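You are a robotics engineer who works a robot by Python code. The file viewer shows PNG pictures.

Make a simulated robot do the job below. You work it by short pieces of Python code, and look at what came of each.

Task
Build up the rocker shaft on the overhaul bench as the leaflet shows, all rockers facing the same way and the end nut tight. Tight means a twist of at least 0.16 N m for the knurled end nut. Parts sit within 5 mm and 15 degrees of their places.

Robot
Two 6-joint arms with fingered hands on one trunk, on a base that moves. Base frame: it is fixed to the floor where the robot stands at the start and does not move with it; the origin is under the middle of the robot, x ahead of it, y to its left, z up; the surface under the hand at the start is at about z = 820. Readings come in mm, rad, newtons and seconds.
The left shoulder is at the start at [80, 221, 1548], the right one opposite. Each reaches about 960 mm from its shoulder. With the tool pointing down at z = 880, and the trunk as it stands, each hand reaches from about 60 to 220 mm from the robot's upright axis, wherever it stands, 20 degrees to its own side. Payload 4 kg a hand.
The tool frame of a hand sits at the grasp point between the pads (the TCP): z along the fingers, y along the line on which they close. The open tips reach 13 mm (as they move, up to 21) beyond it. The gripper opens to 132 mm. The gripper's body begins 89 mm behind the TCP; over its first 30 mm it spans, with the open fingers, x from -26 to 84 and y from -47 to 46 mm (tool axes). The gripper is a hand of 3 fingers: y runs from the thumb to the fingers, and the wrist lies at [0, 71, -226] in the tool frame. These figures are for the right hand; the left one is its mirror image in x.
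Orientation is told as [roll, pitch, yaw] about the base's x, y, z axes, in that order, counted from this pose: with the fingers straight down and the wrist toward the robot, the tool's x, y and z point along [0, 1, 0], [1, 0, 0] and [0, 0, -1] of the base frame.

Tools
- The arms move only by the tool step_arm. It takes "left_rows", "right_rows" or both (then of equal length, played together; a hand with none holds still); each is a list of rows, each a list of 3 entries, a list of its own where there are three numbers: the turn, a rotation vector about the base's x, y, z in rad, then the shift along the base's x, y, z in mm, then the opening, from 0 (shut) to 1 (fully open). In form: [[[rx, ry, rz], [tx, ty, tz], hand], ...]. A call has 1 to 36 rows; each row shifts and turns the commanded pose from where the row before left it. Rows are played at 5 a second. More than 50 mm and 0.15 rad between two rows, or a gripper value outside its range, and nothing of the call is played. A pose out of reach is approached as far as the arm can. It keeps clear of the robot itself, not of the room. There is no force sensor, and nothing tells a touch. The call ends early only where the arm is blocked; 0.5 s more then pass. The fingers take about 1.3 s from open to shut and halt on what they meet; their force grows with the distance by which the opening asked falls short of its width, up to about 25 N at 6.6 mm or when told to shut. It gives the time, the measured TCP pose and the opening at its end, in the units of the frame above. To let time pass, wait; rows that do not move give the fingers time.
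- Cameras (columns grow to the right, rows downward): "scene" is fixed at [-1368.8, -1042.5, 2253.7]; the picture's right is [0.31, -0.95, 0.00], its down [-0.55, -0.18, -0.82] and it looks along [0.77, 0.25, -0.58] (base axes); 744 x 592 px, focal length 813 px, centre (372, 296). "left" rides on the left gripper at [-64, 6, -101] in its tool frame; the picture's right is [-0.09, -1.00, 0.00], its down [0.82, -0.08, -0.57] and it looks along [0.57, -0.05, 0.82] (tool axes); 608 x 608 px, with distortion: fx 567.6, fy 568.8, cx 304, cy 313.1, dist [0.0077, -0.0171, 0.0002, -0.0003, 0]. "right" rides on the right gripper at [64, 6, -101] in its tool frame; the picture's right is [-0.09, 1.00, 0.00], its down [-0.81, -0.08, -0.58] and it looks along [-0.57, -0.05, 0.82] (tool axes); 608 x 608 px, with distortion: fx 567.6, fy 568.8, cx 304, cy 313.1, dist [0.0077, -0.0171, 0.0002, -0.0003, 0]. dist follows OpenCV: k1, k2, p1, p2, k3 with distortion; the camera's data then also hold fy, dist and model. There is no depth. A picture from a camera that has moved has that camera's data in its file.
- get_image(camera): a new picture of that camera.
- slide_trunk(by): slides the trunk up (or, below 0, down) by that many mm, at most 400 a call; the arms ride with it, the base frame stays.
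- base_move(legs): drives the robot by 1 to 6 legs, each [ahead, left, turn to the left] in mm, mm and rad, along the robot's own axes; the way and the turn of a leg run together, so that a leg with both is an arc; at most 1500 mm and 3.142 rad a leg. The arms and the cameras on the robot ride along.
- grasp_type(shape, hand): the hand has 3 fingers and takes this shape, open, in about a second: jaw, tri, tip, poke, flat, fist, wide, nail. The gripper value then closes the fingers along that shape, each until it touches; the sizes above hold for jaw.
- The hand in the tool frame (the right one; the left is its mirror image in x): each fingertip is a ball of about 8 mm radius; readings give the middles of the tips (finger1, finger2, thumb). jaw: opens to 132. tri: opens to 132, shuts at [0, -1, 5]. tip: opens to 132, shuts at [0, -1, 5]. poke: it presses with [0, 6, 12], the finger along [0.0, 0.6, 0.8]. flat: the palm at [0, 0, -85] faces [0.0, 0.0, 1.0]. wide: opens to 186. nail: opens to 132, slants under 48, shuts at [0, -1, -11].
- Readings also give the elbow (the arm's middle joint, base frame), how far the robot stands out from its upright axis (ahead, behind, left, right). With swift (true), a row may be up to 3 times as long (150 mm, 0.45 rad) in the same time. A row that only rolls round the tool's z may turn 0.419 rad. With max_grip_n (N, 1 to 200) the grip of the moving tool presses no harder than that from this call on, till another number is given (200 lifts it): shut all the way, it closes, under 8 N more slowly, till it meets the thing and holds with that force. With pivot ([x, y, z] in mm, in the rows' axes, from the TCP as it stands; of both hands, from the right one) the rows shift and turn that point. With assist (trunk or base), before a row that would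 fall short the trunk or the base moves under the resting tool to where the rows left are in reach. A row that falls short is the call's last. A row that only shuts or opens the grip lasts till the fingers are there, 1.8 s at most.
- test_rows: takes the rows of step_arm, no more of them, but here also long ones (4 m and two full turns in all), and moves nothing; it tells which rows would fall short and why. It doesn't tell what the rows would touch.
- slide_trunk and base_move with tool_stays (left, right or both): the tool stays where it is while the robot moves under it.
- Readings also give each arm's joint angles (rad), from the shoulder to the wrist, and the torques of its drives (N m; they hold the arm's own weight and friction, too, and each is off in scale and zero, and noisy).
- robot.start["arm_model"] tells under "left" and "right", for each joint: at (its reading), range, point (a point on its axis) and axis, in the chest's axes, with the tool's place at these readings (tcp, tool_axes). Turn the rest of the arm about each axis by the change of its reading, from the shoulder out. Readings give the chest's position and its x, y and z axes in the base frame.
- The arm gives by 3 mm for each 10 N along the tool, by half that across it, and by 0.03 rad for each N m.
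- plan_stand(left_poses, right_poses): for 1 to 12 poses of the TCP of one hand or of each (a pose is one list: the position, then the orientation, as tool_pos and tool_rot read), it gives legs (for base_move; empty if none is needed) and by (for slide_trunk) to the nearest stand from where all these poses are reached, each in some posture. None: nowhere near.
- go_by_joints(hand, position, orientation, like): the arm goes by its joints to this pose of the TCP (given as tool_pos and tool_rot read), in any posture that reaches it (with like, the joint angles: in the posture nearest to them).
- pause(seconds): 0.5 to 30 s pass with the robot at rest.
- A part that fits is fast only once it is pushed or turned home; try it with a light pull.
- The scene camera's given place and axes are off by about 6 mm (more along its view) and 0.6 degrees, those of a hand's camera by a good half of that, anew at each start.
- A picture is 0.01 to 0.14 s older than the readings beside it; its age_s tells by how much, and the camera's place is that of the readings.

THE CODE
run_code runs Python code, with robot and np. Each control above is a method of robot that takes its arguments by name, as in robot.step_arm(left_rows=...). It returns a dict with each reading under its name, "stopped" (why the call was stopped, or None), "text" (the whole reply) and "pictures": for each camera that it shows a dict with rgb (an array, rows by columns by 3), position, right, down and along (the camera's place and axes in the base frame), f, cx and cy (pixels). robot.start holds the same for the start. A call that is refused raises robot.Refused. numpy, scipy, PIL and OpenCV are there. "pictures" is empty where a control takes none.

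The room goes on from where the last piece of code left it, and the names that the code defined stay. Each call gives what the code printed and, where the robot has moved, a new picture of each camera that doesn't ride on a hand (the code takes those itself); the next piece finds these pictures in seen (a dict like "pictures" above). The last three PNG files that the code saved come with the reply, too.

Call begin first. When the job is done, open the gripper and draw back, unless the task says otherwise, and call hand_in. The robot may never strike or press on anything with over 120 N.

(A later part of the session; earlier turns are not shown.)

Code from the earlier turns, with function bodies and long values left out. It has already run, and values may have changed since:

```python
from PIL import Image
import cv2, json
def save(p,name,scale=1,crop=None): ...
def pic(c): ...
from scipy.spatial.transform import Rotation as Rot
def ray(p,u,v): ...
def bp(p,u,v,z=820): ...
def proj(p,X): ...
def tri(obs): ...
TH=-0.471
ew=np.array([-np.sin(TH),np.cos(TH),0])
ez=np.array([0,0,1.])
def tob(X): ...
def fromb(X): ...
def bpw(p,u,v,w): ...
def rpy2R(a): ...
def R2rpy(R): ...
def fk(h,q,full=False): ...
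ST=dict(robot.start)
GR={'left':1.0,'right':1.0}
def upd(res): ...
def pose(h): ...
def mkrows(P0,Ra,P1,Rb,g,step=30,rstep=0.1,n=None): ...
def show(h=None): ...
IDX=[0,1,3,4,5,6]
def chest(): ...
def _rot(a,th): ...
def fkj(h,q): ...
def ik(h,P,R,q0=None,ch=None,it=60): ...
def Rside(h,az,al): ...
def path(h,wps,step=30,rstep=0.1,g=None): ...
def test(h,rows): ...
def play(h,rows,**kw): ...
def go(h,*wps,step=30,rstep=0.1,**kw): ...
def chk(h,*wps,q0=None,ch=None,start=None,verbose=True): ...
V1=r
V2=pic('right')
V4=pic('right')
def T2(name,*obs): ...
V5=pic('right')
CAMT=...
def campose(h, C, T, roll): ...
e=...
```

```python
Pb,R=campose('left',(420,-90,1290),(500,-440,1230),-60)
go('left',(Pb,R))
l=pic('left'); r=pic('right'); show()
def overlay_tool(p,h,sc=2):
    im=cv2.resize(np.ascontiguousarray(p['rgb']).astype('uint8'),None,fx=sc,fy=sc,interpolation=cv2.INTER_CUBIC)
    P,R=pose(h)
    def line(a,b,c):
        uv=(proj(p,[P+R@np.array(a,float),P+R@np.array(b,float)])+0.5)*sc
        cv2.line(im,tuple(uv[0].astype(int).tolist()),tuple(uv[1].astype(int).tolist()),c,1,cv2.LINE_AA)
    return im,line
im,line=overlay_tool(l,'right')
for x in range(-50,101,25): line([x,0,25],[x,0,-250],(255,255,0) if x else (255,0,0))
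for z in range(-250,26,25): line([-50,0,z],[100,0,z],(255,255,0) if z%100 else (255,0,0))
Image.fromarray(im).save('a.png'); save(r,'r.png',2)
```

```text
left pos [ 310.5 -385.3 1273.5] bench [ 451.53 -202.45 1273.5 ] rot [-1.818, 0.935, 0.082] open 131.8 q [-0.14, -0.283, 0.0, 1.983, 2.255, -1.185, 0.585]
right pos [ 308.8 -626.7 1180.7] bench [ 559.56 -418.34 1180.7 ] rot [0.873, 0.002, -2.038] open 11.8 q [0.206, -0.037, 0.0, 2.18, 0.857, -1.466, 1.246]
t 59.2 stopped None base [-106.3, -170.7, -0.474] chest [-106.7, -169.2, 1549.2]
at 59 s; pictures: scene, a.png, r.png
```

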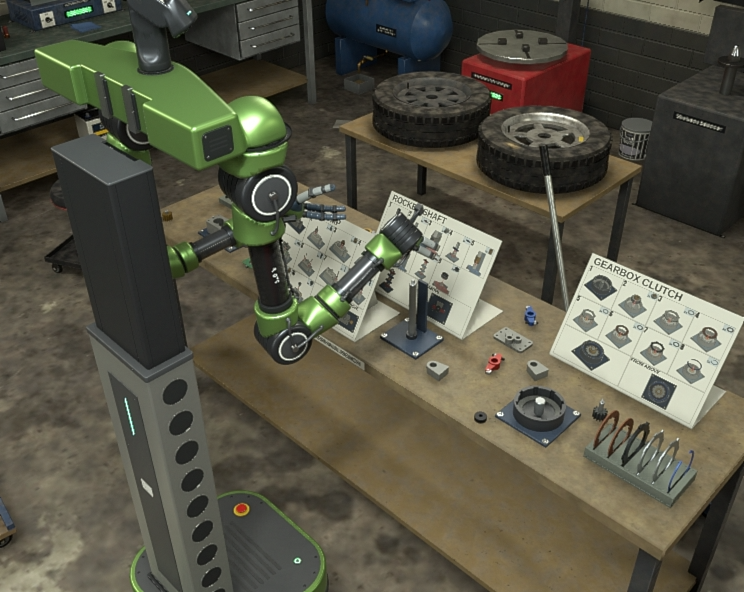

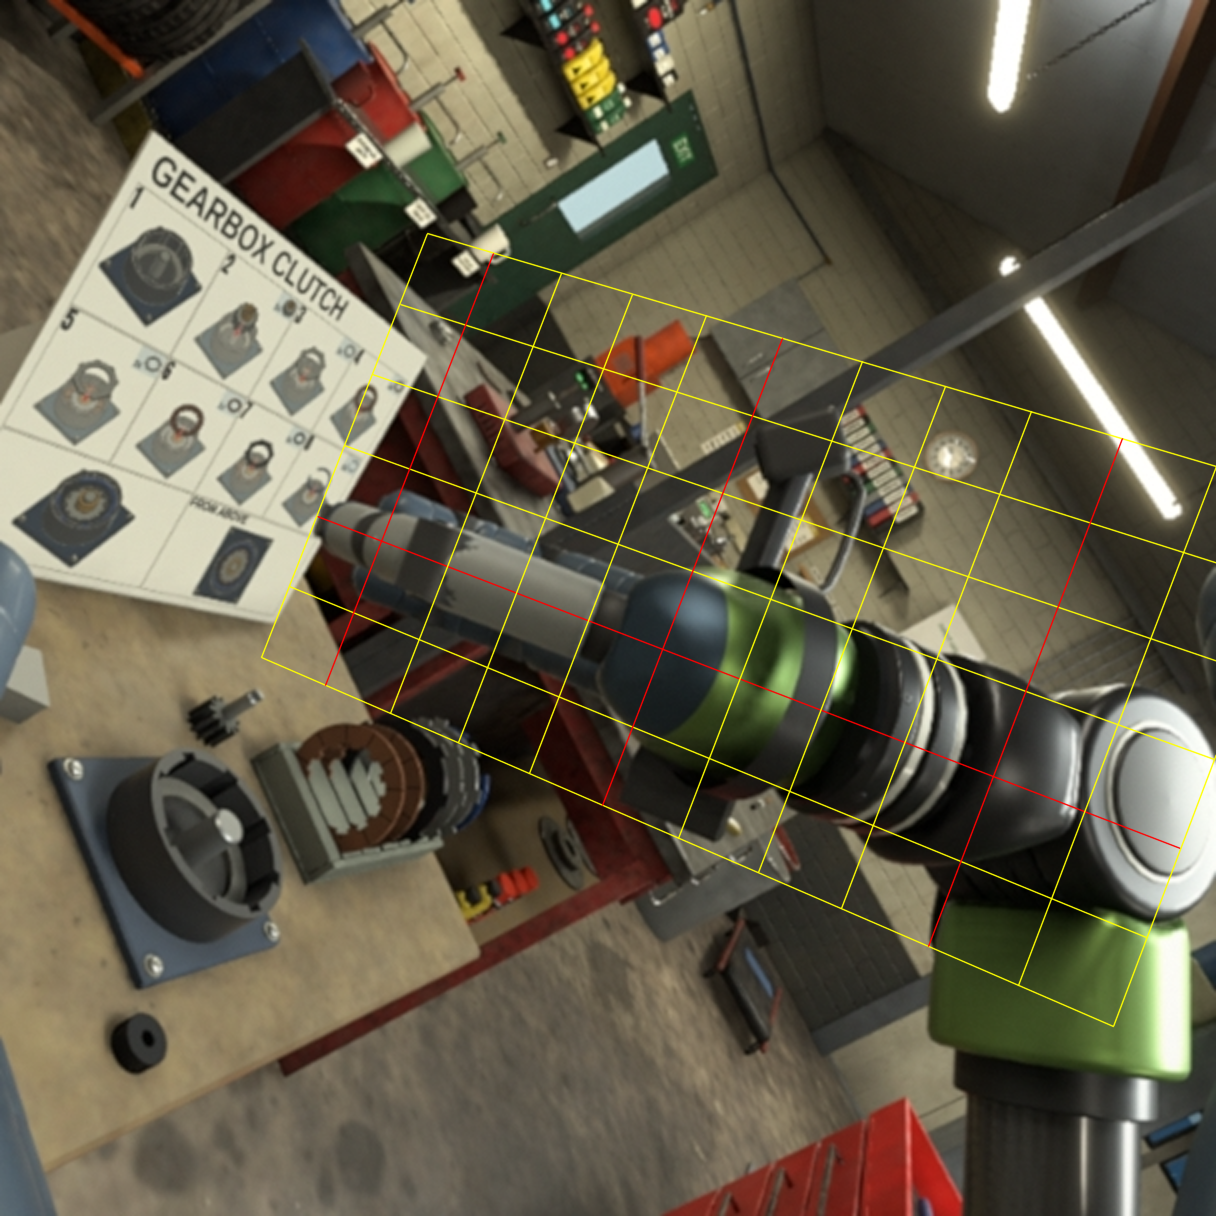

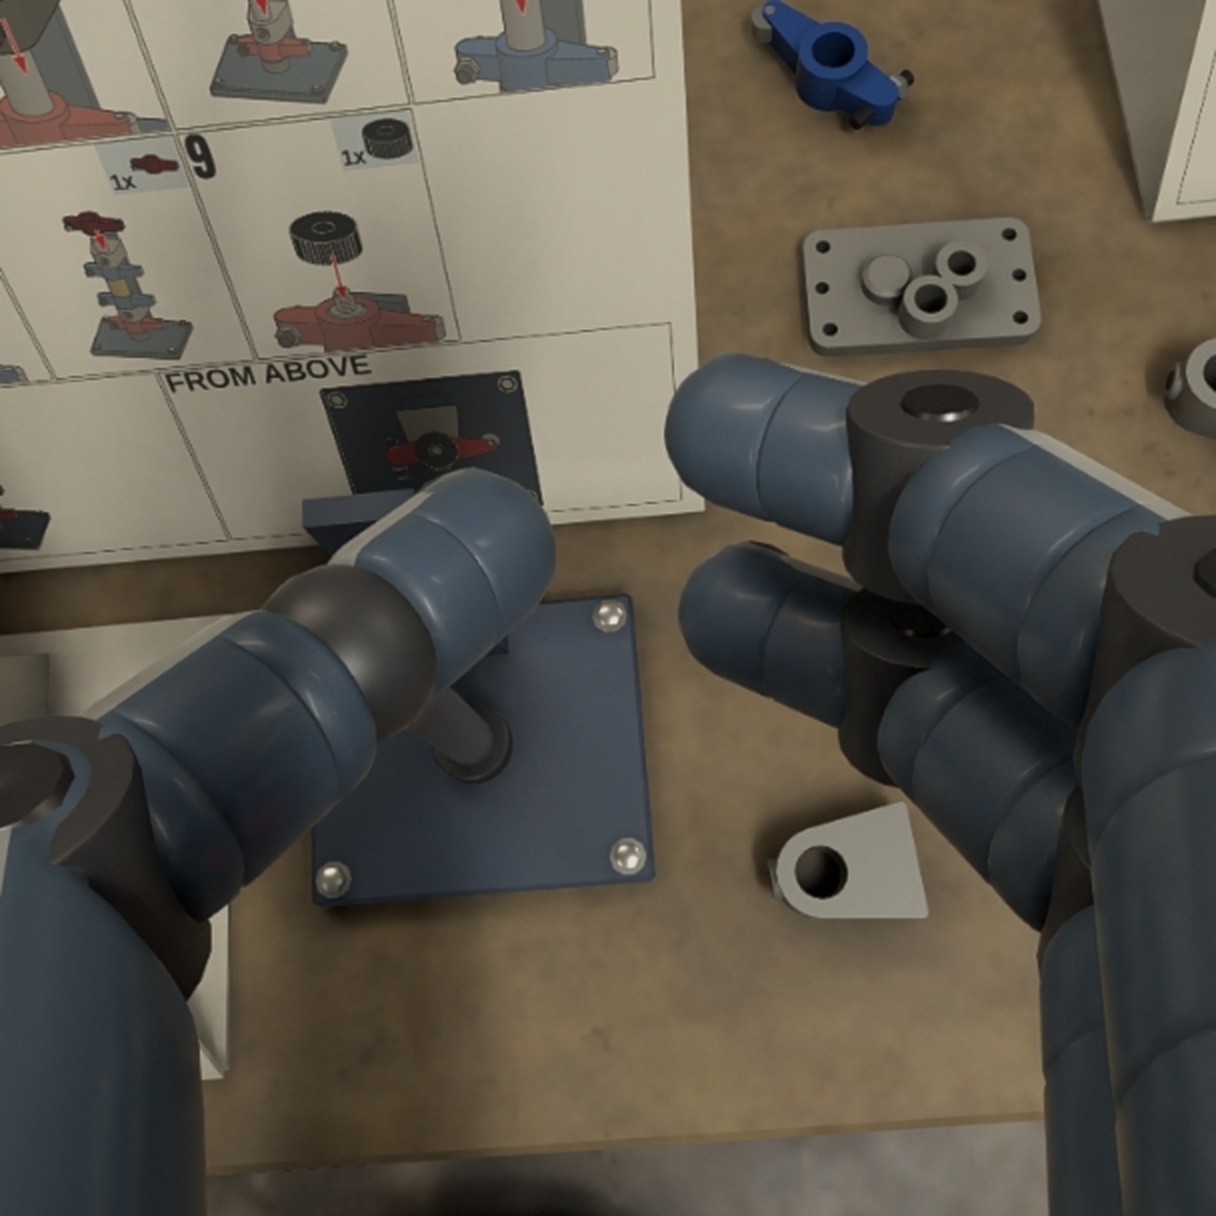

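```python
def chest_at(u,w,hd,z):
    R=Rot.from_euler('z',TH+np.radians(hd)).as_matrix()
    return fromb([u,w,z]),R
SEEDS=[np.array([0,0.4,0,1.4,a,b,c]) for a,b,c in [(0,-1.4,0),(0.7,-1.2,1.5),(-0.7,-1.2,-1.5),(0.3,-0.8,2.8),(-0.3,-0.8,-2.8),(2.4,0.9,-0.5),(-2.4,0.9,0.5),(2.4,1.2,-1.8),(-2.4,1.2,1.8)]]
def sols(h,Pb,R,ch):
    out=[]
    cp,cR=ch; pc=cR.T@(fromb(Pb)-cp); sg=1 if h=='left' else -1
    a=np.arctan2(pc[1]-sg*221,pc[0]-74)*sg
    for s_ in SEEDS:
        q0=s_.copy(); q0[0]=np.clip(a,-1.8,1.8)
        q,e,m=ik(h,fromb(Pb),R,q0,ch,it=40)
        if e<0.5 and not any(abs(q-o[0]).max()<0.1 for o in out): out.append((q,m))
    return sorted(out,key=lambda o:-o[1])
SH=np.array([603,-338.])
poses={'rock_hi':([603,-368,1050],Rside('right',-90,-15)),'rock_lo':([603,-368,850],Rside('right',-90,-15)),
 'ped_hi':([603,-338,1050],Rside('right',180,-30)),'ped_lo':([603,-338,875],Rside('right',180,-30)),
 'red1':([645,-585,835],Rside('right',193,-15))}
for st in [(60,-200,0,1548),(60,-400,0,1548),(60,-100,0,1548),(60,-500,20,1548),(100,-300,20,1500),(0,-300,0,1500)]:
    ch=chest_at(*st); print(st)
    for n,(Pb,R) in poses.items():
        print('   ',n,[(np.round(q[IDX],2).tolist(),round(m,2)) for q,m in sols('right',Pb,R,ch)])
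```

```text
(60, -200, 0, 1548)
    rock_hi []
    rock_lo [([0.02, 0.09, 1.26, -2.8, 0.67, -0.12], 0.06)]
    ped_hi [([-0.41, 0.03, 1.85, 2.3, 1.68, 1.98], 0.32), ([-0.41, 0.03, 1.86, -0.84, -1.69, -1.16], 0.32)]
    ped_lo [([-0.41, 0.05, 1.31, -0.86, -1.34, -0.77], 0.67), ([-0.41, 0.06, 1.31, 2.28, 1.34, 2.37], 0.59)]
    red1 [([0.25, 0.27, 0.97, -0.72, -0.82, -1.56], 0.93), ([0.25, 0.27, 0.97, 2.42, 0.82, 1.58], 0.44)]
(60, -400, 0, 1548)
    rock_hi [([-0.45, 0.19, 1.73, -0.11, -1.19, -2.59], 0.41)]
    rock_lo [([-0.45, 0.22, 1.09, -0.19, -0.59, -2.48], 0.53)]
    ped_hi [([-0.78, 0.33, 1.46, 2.27, 1.9, 2.29], 0.11), ([-0.78, 0.33, 1.46, -0.87, -1.9, -0.85], 0.11)]
    ped_lo [([-0.78, 0.44, 0.78, -0.81, -1.51, -0.41], 0.5), ([-0.78, 0.44, 0.78, 2.33, 1.51, 2.73], 0.27)]
    red1 [([-0.21, 0.26, 0.99, -0.79, -1.12, -1.19], 0.89), ([-0.21, 0.26, 0.99, 2.36, 1.12, 1.95], 0.51)]
(60, -100, 0, 1548)
    rock_hi [([0.26, 0.11, 1.83, -2.76, 1.3, -0.15], 0.1), ([0.26, 0.11, 1.83, 0.38, -1.3, 2.99], 0.01)]
    rock_lo [([0.26, 0.13, 1.21, 0.54, -0.77, 2.69], 0.31), ([0.26, 0.13, 1.21, -2.6, 0.76, -0.45], 0.26)]
    ped_hi [([-0.15, -0.04, 1.93, -0.76, -1.51, -1.34], 0.49), ([-0.15, -0.04, 1.93, 2.38, 1.51, 1.8], 0.49)]
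    ped_lo [([-0.15, -0.02, 1.4, -0.86, -1.15, -0.95], 0.85), ([-0.15, -0.02, 1.4, 2.28, 1.15, 2.19], 0.58)]
    red1 [([0.45, 0.41, 0.76, -0.68, -0.65, -1.71], 0.73), ([0.45, 0.41, 0.76, 2.46, 0.65, 1.44], 0.4)]
(60, -500, 20, 1548)
    rock_hi [([-0.31, 0.11, 1.82, -0.25, -1.24, -2.39], 0.61)]
    rock_lo [([-0.31, 0.14, 1.2, -0.39, -0.68, -2.16], 0.84), ([-0.31, 0.14, 1.2, 2.75, 0.68, 0.98], 0.11)]
    ped_hi []
    ped_lo [([-0.62, 0.44, 0.77, -0.75, -1.63, -0.29], 0.38), ([-0.62, 0.44, 0.77, 2.4, 1.63, 2.85], 0.15)]
    red1 [([-0.04, 0.1, 1.2, -0.77, -1.29, -1.09], 0.72), ([-0.04, 0.1, 1.2, 2.37, 1.29, 2.05], 0.49)]
(100, -300, 20, 1500)
    rock_hi [([0.16, -0.16, 2.27, 0.08, -1.38, -2.84], 0.16)]
    rock_lo [([0.16, -0.23, 1.74, 0.11, -0.78, -2.91], 0.1)]
    ped_hi [([-0.37, -0.1, 2.13, 2.2, 2.01, 2.04], 0.0), ([-0.37, -0.1, 2.14, -0.95, -2.01, -1.1], 0.0)]
    ped_lo [([-0.37, -0.14, 1.66, 2.31, 1.68, 2.46], 0.33), ([-0.37, -0.14, 1.67, -0.83, -1.68, -0.68], 0.33)]
    red1 [([0.5, -0.12, 1.59, -0.65, -1.06, -1.65], 0.95), ([0.5, -0.12, 1.59, 2.49, 1.06, 1.5], 0.37)]
(0, -300, 0, 1500)
    rock_hi [([-0.2, 0.29, 1.74, 0.07, -1.29, -2.84], 0.16)]
    rock_lo [([-0.2, 0.25, 1.19, 0.1, -0.71, -2.89], 0.11)]
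    ped_hi [([-0.55, 0.32, 1.62, 2.26, 1.82, 2.03], 0.19), ([-0.55, 0.32, 1.62, -0.88, -1.82, -1.12], 0.19)]
    ped_lo [([-0.55, 0.31, 1.11, 2.29, 1.48, 2.42], 0.52), ([-0.55, 0.31, 1.11, -0.85, -1.48, -0.73], 0.52)]
    red1 [([0.02, 0.37, 0.97, -0.73, -1.04, -1.44], 0.94), ([0.02, 0.37, 0.97, 2.41, 1.04, 1.7], 0.45)]
at 59 s; pictures: none, as the robot has not moved
```

```python
def basepos():
    x,y,hd=ST['robot x, y, heading']; b=tob([x,y,0]); return b[0],b[1],np.degrees(hd-TH)
def drive(u,w,hd=0):
    x,y,h0=ST['robot x, y, heading']; d=fromb([u,w,0])[:2]-[x,y]
    c,s_=np.cos(h0),np.sin(h0); legs=[]
    if np.linalg.norm(d)>3: legs.append([float(c*d[0]+s_*d[1]),float(-s_*d[0]+c*d[1]),0.0])
    dh=float(TH+np.radians(hd)-h0)
    if abs(dh)>0.01: legs.append([0,0,dh])
    res=upd(robot.base_move(legs=legs)); print('base',basepos(),res['stopped'])
drive(60,-370)
def pic(c):
    r=robot.get_image(camera=c); upd(r); p=dict(r['pictures'][c]); p['cam']=c
    if c!='scene': p['P'],p['R']=pose(c)
    return p
for i in range(3):
    p=pic('right'); P,R=p['P'],p['R']
    print(P,ST['right_tool_rot'],R.T@(p['position']-P), (R.T@np.stack([p['right'],p['down'],p['along']],1)).round(4).ravel().tolist())
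    upd(robot.pause(seconds=0.5))
show()
```

```text
base (np.float64(56.665536983383156), np.float64(-371.31735337630647), np.float64(-0.11459155902616475)) None
[ 300.8 -810.2 1180.8] [0.873, 0.0, -2.037] [  64.45    5.15 -101.65] [-0.0944, -0.8154, -0.5709, 0.9955, -0.0771, -0.0546, 0.0005, -0.5736, 0.8191]
[ 302.8 -813.  1179.2] [0.873, 0.002, -2.037] [  62.73    4.97 -103.25] [-0.0942, -0.8143, -0.5727, 0.9956, -0.0776, -0.0533, -0.0012, -0.5752, 0.818]
[ 302.8 -812.8 1179.1] [0.873, 0.002, -2.037] [  62.73    4.97 -103.25] [-0.0942, -0.8142, -0.5729, 0.9956, -0.0777, -0.0532, -0.0012, -0.5753, 0.8179]
left pos [ 301.9 -570.8 1273.9] bench [ 528.04 -371.65 1273.9 ] rot [-1.818, 0.935, 0.081] open 131.8 q [-0.141, -0.283, 0.0, 1.984, 2.255, -1.185, 0.585]
right pos [ 302.7 -812.7 1179.3] bench [ 638.53 -586.85 1179.3 ] rot [0.873, 0.002, -2.037] open 11.8 q [0.206, -0.037, 0.0, 2.18, 0.857, -1.466, 1.246]
t 63.1 stopped None base [-118.0, -356.5, -0.473] chest [-114.9, -355.2, 1548.7]
at 63 s; pictures: scene
```

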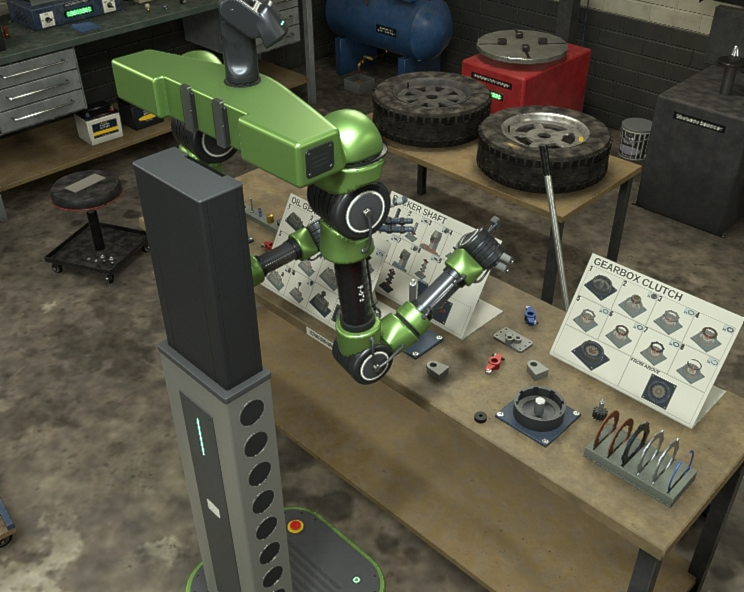

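```python
def seg2(p,a,b):
    a=np.array(a,float);b=np.array(b,float); t=np.clip(((p-a)@(b-a))/((b-a)@(b-a)),0,1); return np.linalg.norm(p-a-t[:,None]*(b-a),axis=1)
def dbox(X,lo,hi):
    d=np.maximum(np.array(lo)-X,X-np.array(hi)); return np.linalg.norm(np.maximum(d,0),axis=1)+np.minimum(d.max(1),0)
def dcyl(X,c,r,zt):
    a=np.linalg.norm(X[:,:2]-c,axis=1)-r; b=X[:,2]-zt
    return np.hypot(np.maximum(a,0),np.maximum(b,0))+np.minimum(np.maximum(a,b),0)
LEAF={'gp':(472,-238,186),'rs':(699,-442,-18),'gc':(821,-1080,-656)}
EXTRA={}
def dist_world(X):
    out={}
    out['bench']=dbox(X,[447,-1100,700],[1020,720,820])
    for n,(u0,w0,w1) in LEAF.items():
        d2=seg2(X[:,[0,2]],(u0,820),(u0+150,1088))-3
        dw=np.maximum(np.maximum(w0-X[:,1],X[:,1]-w1),0)
        out[n]=np.hypot(np.maximum(d2,0),dw)
        for k,wg in enumerate((w0+84,w1-84)):
            pp=X[:,[0,2]]; d2=np.minimum(seg2(pp,(u0+180,820),(u0+110,1015)),seg2(pp,(u0,820),(u0+110,1015)))
            ins=(pp[:,1]<820+(pp[:,0]-u0)*1.78)&(pp[:,1]<820+(u0+180-pp[:,0])*2.8)
            d2[ins]=0
            out[n+'g%d'%k]=np.hypot(d2,np.maximum(abs(X[:,1]-wg)-3,0))
    out['shaft']=dcyl(X,SH,10,1017)
    out['post']=dbox(X,[SH[0]+35,SH[1]-16,820],[SH[0]+43,SH[1]+16,1003])
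    out['jig']=dbox(X,[SH[0]-60,SH[1]-70,800],[SH[0]+60,SH[1]+70,833])
    out['clutch']=dcyl(X,np.array([596,-783.]),72,885)
    out['plate']=dbox(X,[765,-590,800],[825,-490,858])
    out['rack']=dbox(X,[500,-1110,800],[680,-900,970])
    for n,(c,r,zt) in EXTRA.items(): out[n]=dcyl(X,np.array(c,float),r,zt)
    return out
def hand_spheres(h,op):
    t=op/2+8; k=max(t+16,0); m=max(t*0.45+48,t)
    if op>100: k=t; m=t-6
    S=[]
    for x,sg in ((12,1),(-12,1),(0,-1)):
        S+=[(x,sg*t,5,8),(x,sg*k,-6,10),(x,sg*(k+m)/2,-20,10),(x,sg*m,-36,11),(x,sg*(m+35)/2,-60,11)]
    for y in (-22,0,22): S+=[(0,y,-108,27)]
    S+=[(0,0,-130,36),(0,15,-155,37),(0,35,-180,37),(0,55,-205,40),(0,71,-226,50)]
    S+=[(68,6,-108,19),(48,6,-120,12)]
    S=np.array(S,float)
    if h=='left': S[:,0]*=-1
    return S
def arm_spheres(h,q,ch=None,op=None):
    cp,cR=ch if ch is not None else chest()
    P,R,pts,_=fkj(h,q); P=cR@P+cp+[0,0,-3]; R=cR@R; pts=pts@cR.T+cp
    S=hand_spheres(h,ST[h+'_opening'] if op is None else op)
    X=list(S[:,:3]@R.T+P); r=list(S[:,3])
    for t in np.linspace(0,1,8): X.append(pts[3]*(1-t)+pts[4]*t) ; r.append(72 if t==0 else 52)
    for t in np.linspace(0,1,8): X.append(pts[4]*(1-t)+pts[5]*t) ; r.append(42)
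    for t in np.linspace(0,1,8): X.append(pts[1]*(1-t)+pts[3]*t) ; r.append(65)
    return tob(np.array(X)),np.array(r)
def clear(h,q,ch=None,op=None,other=True):
    X,r=arm_spheres(h,q,ch,op); D={n:float((d-r).min()) for n,d in dist_world(X).items()}
    if other:
        o='left' if h=='right' else 'right'
        Y,ry=arm_spheres(o,np.array(ST[o+'_joint angles']),ch)
        D['other']=float((np.linalg.norm(X[:,None]-Y[None],axis=2)-r[:,None]-ry[None]).min())
    return D
def simrows(h,rows,q0=None,start=None,ch=None,op=None,verbose=True,other=True):
    P,R=pose(h) if start is None else (fromb(start[0]),start[1]); q=np.array(ST[h+'_joint angles']) if q0 is None else q0
    worst=0;mm=9;mj=0;D={}
    for row in rows:
        P=P+row[1]; R=Rot.from_rotvec(row[0]).as_matrix()@R
        q2,e,m=ik(h,P+[0,0,3],R,q,ch); mj=max(mj,abs(q2-q).max()); q=q2; worst=max(worst,e); mm=min(mm,m)
        for n,d in clear(h,q,ch,op,other).items(): D[n]=min(D.get(n,1e9),d)
    near={n:round(d) for n,d in sorted(D.items(),key=lambda t:t[1]) if d<60}
    if verbose: print(h,'n',len(rows),'q',q[IDX],'err %.1f mar %.2f jump %.2f'%(worst,mm,mj),near)
    return q,worst,mm,D
def wfk(h,q,ch=None):
    cp,cR=ch if ch is not None else chest()
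    P,R,_,_=fkj(h,q); return cR@P+cp+[0,0,-3],cR@R
def jrows(h,qs,g=None,end=None,dq=0.07):
    q=np.array(ST[h+'_joint angles']); P,R=pose(h); rows=[]
    for q1 in qs:
        n=int(np.ceil(abs(q1-q).max()/dq)); 
        for i in range(1,n+1):
            P1,R1=wfk(h,q+(q1-q)*i/n); rows+=mkrows(P,R,P1,R1,GR[h] if g is None else g,45,0.14); P,R=P1,R1
        q=q1
    if end is not None: rows+=mkrows(P,R,fromb(end[0]),end[1],GR[h] if g is None else g,45,0.14)
    return rows
def safe(h,rows,minc=15,ignore=(),op=None,**kw):
    q,e,m,D=simrows(h,rows,op=op)
    bad={n:d for n,d in D.items() if d<minc and n not in ignore}
    if e>2 or bad: print('REFUSED by own check',e,bad); return False
    return play(h,rows,**kw)
def sgo(h,*wps,step=30,rstep=0.1,minc=15,ignore=(),**kw):
    return safe(h,path(h,wps,step,rstep),minc,ignore,**kw)
def pick_sol(h,Pb,R,like=None):
    S=sols(h,np.array(Pb)+[0,0,3],R,chest())
    S=[o for o in S if o[0][5]<0] or S
    if like is None: like=np.array(ST[h+'_joint angles'])
    return min(S,key=lambda o:np.linalg.norm(o[0]-like))[0] if S else None
def jgo(h,Pb,R,like=None,minc=25,**kw):
    q=pick_sol(h,Pb,R,like)
    if q is None: print('no IK'); return False
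    return safe(h,jrows(h,[q],end=(Pb,R)),minc,**kw)
def snap(c,wait=0.6):
    upd(robot.pause(seconds=wait)); return pic(c)
print(sgo('left',([480,-120,1270],None)))
upd(robot.step_arm(right_rows=[[[0,0,0],[0,0,0],1.0]])); GR['right']=1.0
T=np.array([700,-570,830.])
for az,al,dist in [(0,35,260),(-40,35,260),(30,45,260),(0,60,260),(0,10,260),(193,-15,220),(193,10,250),(193,25,250),(230,10,250),(230,30,250),(270,20,250),(160,0,250)]:
    R=Rside('right',az,al); a=R@CAMT['right'][1][:,2]; Pb=tob(fromb(T)-a*dist-R@CAMT['right'][0])
    S=sols('right',Pb,R,chest()); 
    print(az,al,np.round(Pb),[(np.round(q[IDX],2).tolist(),round(m,2),round(min(clear('right',q).values()))) for q,m in S if q[5]<0])
```

```text
left n 9 q [ 0.75 -0.19  1.9   2.35 -1.85  1.17] err 0.0 mar 0.15 jump 0.11 {}
True
0 35 [ 707. -578.  971.] [([0.14, 0.18, 1.41, 0.83, -1.23, 1.06], 0.78, 77)]
-40 35 [ 700. -581.  971.] [([-0.09, 0.11, 1.5, 0.22, -0.74, 2.03], 0.97, 76)]
30 45 [ 689. -586.  970.] [([0.3, 0.27, 1.21, 0.99, -1.62, 0.43], 0.38, 115)]
0 60 [ 647. -578.  960.] [([0.19, -0.12, 1.51, 1.22, -0.94, 0.42], 1.03, 81)]
0 10 [ 766. -578.  955.] [([0.1, 0.69, 0.66, 0.73, -1.35, 1.24], 0.63, 53)]
193 -15 [ 619. -582.  890.] [([-0.15, 0.11, 1.35, -0.72, -1.24, -1.39], 0.77, 51)]
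193 10 [ 638. -576.  946.] [([-0.17, 0.44, 1.06, -0.71, -1.62, -1.69], 0.39, 83)]
193 25 [ 670. -569.  958.] []
230 10 [ 655. -612.  946.] [([-0.1, 0.31, 1.26, -0.63, -1.22, -2.29], 0.72, 102)]
230 30 [ 682. -579.  960.] [([-0.24, 0.67, 0.64, -0.87, -1.33, -2.17], 0.6, 93)]
270 20 [ 692. -610.  955.] []
160 0 [ 627. -535.  933.] [([-0.23, 0.44, 1.05, -0.6, -1.86, -1.06], 0.15, 76)]
at 67 s; pictures: scene
```

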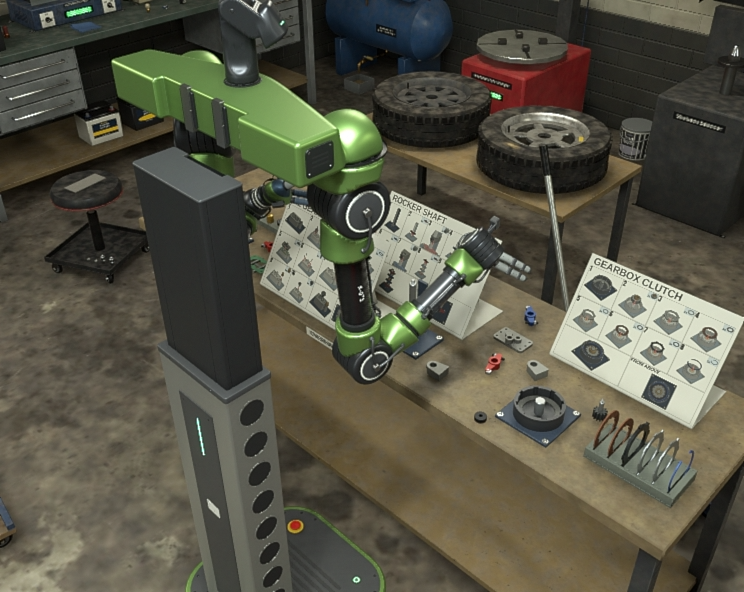

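```python
CAL=[]
def viewpose(T,az,al,dist,h='right'):
    R=Rside(h,az,al); a=R@CAMT[h][1][:,2]; return tob(fromb(T)-a*dist-R@CAMT[h][0]),R
def mosaic(ps,name,cols=3,sc=0.8):
    ims=[cv2.resize(np.asarray(p['rgb'] if isinstance(p,dict) else p).astype('uint8'),None,fx=sc,fy=sc,interpolation=cv2.INTER_AREA if sc<1 else cv2.INTER_CUBIC) for p in ps]
    while len(ims)%cols: ims.append(np.zeros_like(ims[0]))
    Image.fromarray(np.vstack([np.hstack(ims[i:i+cols]) for i in range(0,len(ims),cols)])).save(name)
for az,al,dist in [(0,35,300),(0,10,260),(-45,35,260),(0,60,260),(30,45,260),(0,35,200)]:
    if not jgo('right',*viewpose(T,az,al,dist)): break
    p=snap('right'); p['q']=np.array(ST['right_joint angles']); p['ch']=chest(); CAL.append(p)
mosaic(CAL,'a.png'); save(CAL[-1],'b.png',2)
```

```text
right n 11 q [ 0.14  0.18  1.53  0.81 -1.32  1.15] err 0.0 mar 0.45 jump 0.06 {}
right n 14 q [ 0.1   0.69  0.69  0.73 -1.36  1.25] err 0.0 mar 0.65 jump 0.07 {'rs': 53}
right n 15 q [-0.12  0.12  1.5   0.08 -0.73  2.21] err 0.0 mar 0.68 jump 0.07 {'plate': 46, 'rs': 55}
right n 27 q [ 0.19 -0.12  1.51  1.21 -0.94  0.42] err 0.0 mar 0.85 jump 0.07 {}
right n 11 q [ 0.3   0.27  1.22  0.99 -1.63  0.43] err 0.0 mar 0.38 jump 0.07 {}
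right n 9 q [ 0.13  0.21  1.2   0.89 -1.11  0.92] err 0.0 mar 0.45 jump 0.06 {'rs': 59}
at 89 s; pictures: scene, a.png, b.png
```

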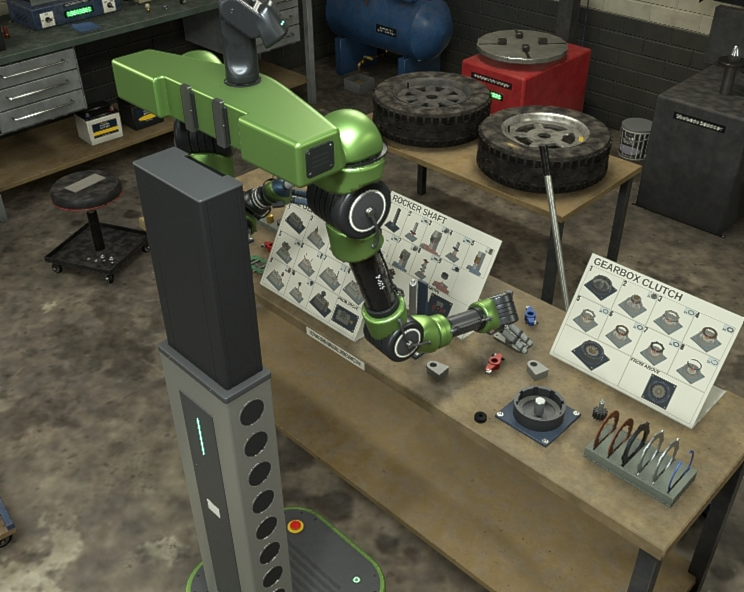

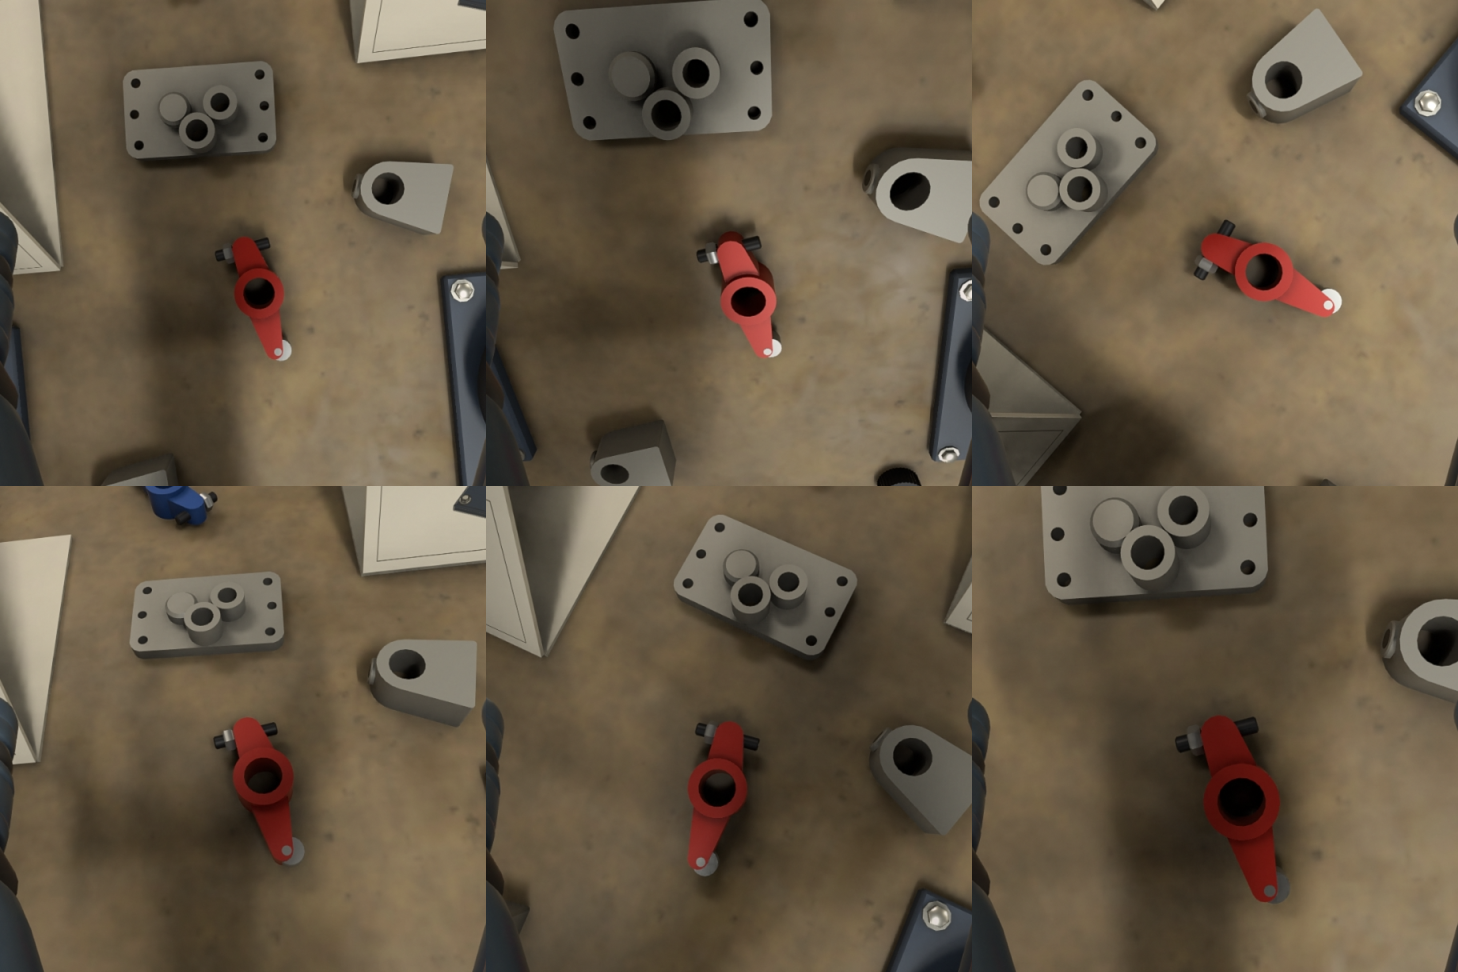

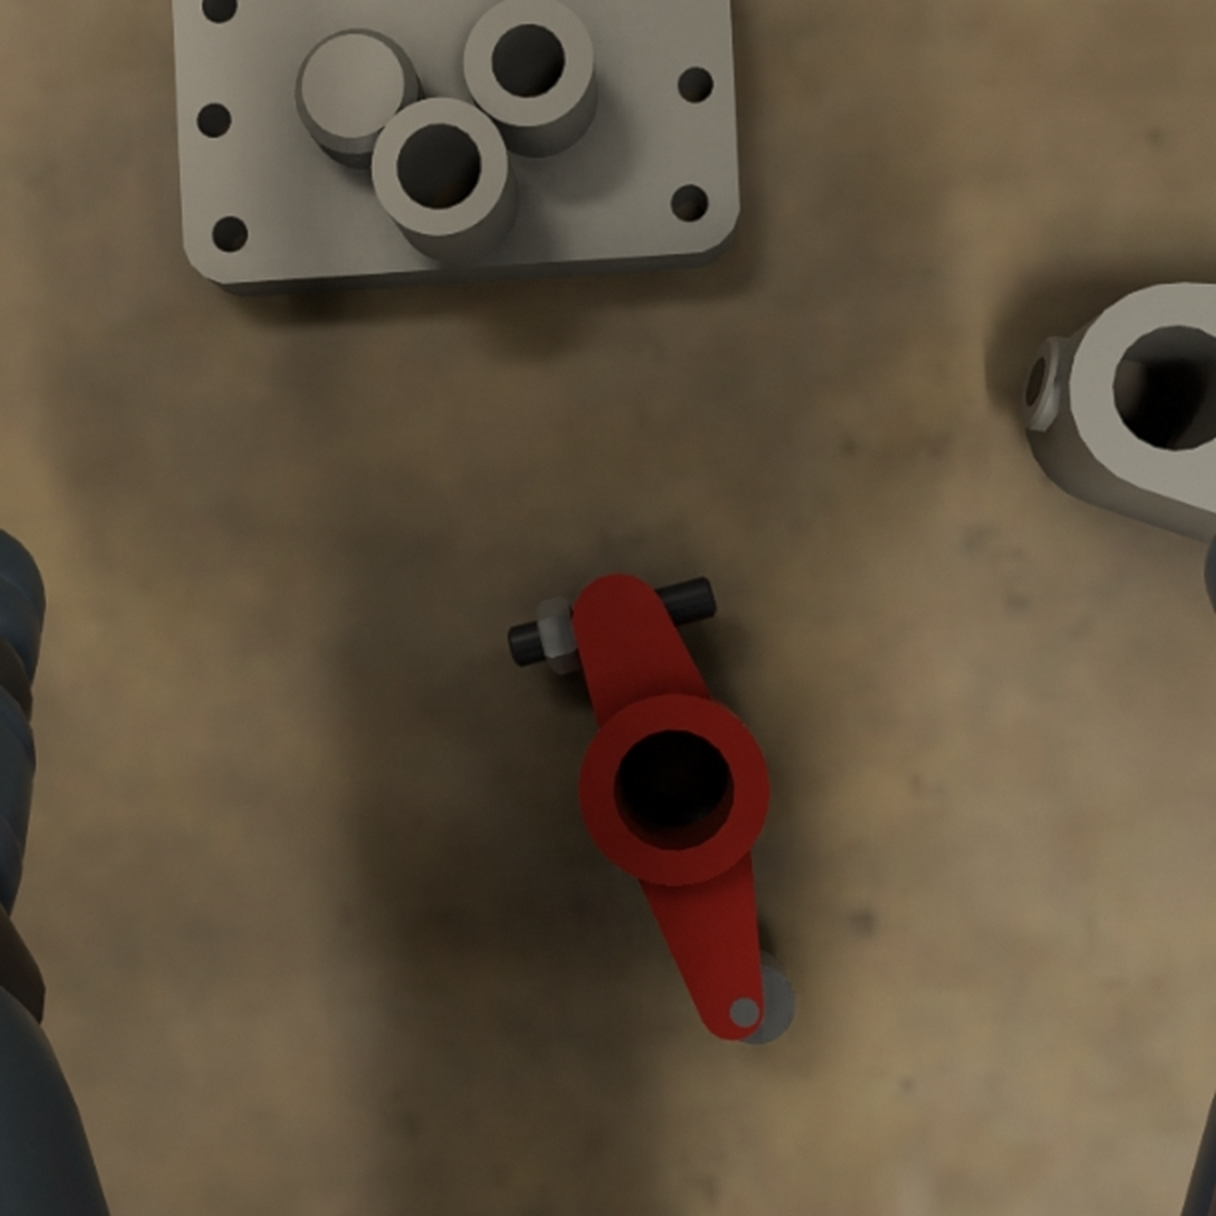

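```python
def calsnap(h='right'):
    p=snap(h); p['q']=np.array(ST[h+'_joint angles']); p['ch']=chest(); return p
jgo('right',[650,-580,1050],Rside('right',0,35))
if jgo('right',[630,-580,1030],Rside('right',193,0),like=np.array([-0.17,.4,0,1.2,-.7,-1.6,-1.6])):
  for az,al,dist in [(193,10,260),(230,30,250),(230,5,250),(165,0,250),(193,-15,230)]:
    if not jgo('right',*viewpose(T,az,al,dist)): continue
    CAL.append(calsnap())
mosaic(CAL[6:],'a.png'); save(CAL[-1],'b.png',2)
```

```text
right n 10 q [ 0.16  0.04  1.82  0.79 -1.43  1.25] err 0.0 mar 0.57 jump 0.07 {}
right n 45 q [-0.16  0.3   1.55 -0.71 -1.74 -1.8 ] err 0.1 mar 0.27 jump 0.07 {}
right n 8 q [-0.17  0.42  1.14 -0.71 -1.66 -1.72] err 0.0 mar 0.27 jump 0.06 {}
right n 8 q [-0.24  0.65  0.68 -0.87 -1.35 -2.19] err 0.1 mar 0.40 jump 0.07 {}
right n 11 q [-0.06  0.25  1.36 -0.56 -1.16 -2.3 ] err 0.1 mar 0.67 jump 0.07 {}
right n 18 q [-0.22  0.4   1.11 -0.63 -1.83 -1.15] err 0.0 mar 0.18 jump 0.07 {}
right n 10 q [-0.15  0.09  1.41 -0.71 -1.26 -1.41] err 0.0 mar 0.24 jump 0.06 {'clutch': 51}
at 117 s; pictures: scene, a.png, b.png
```

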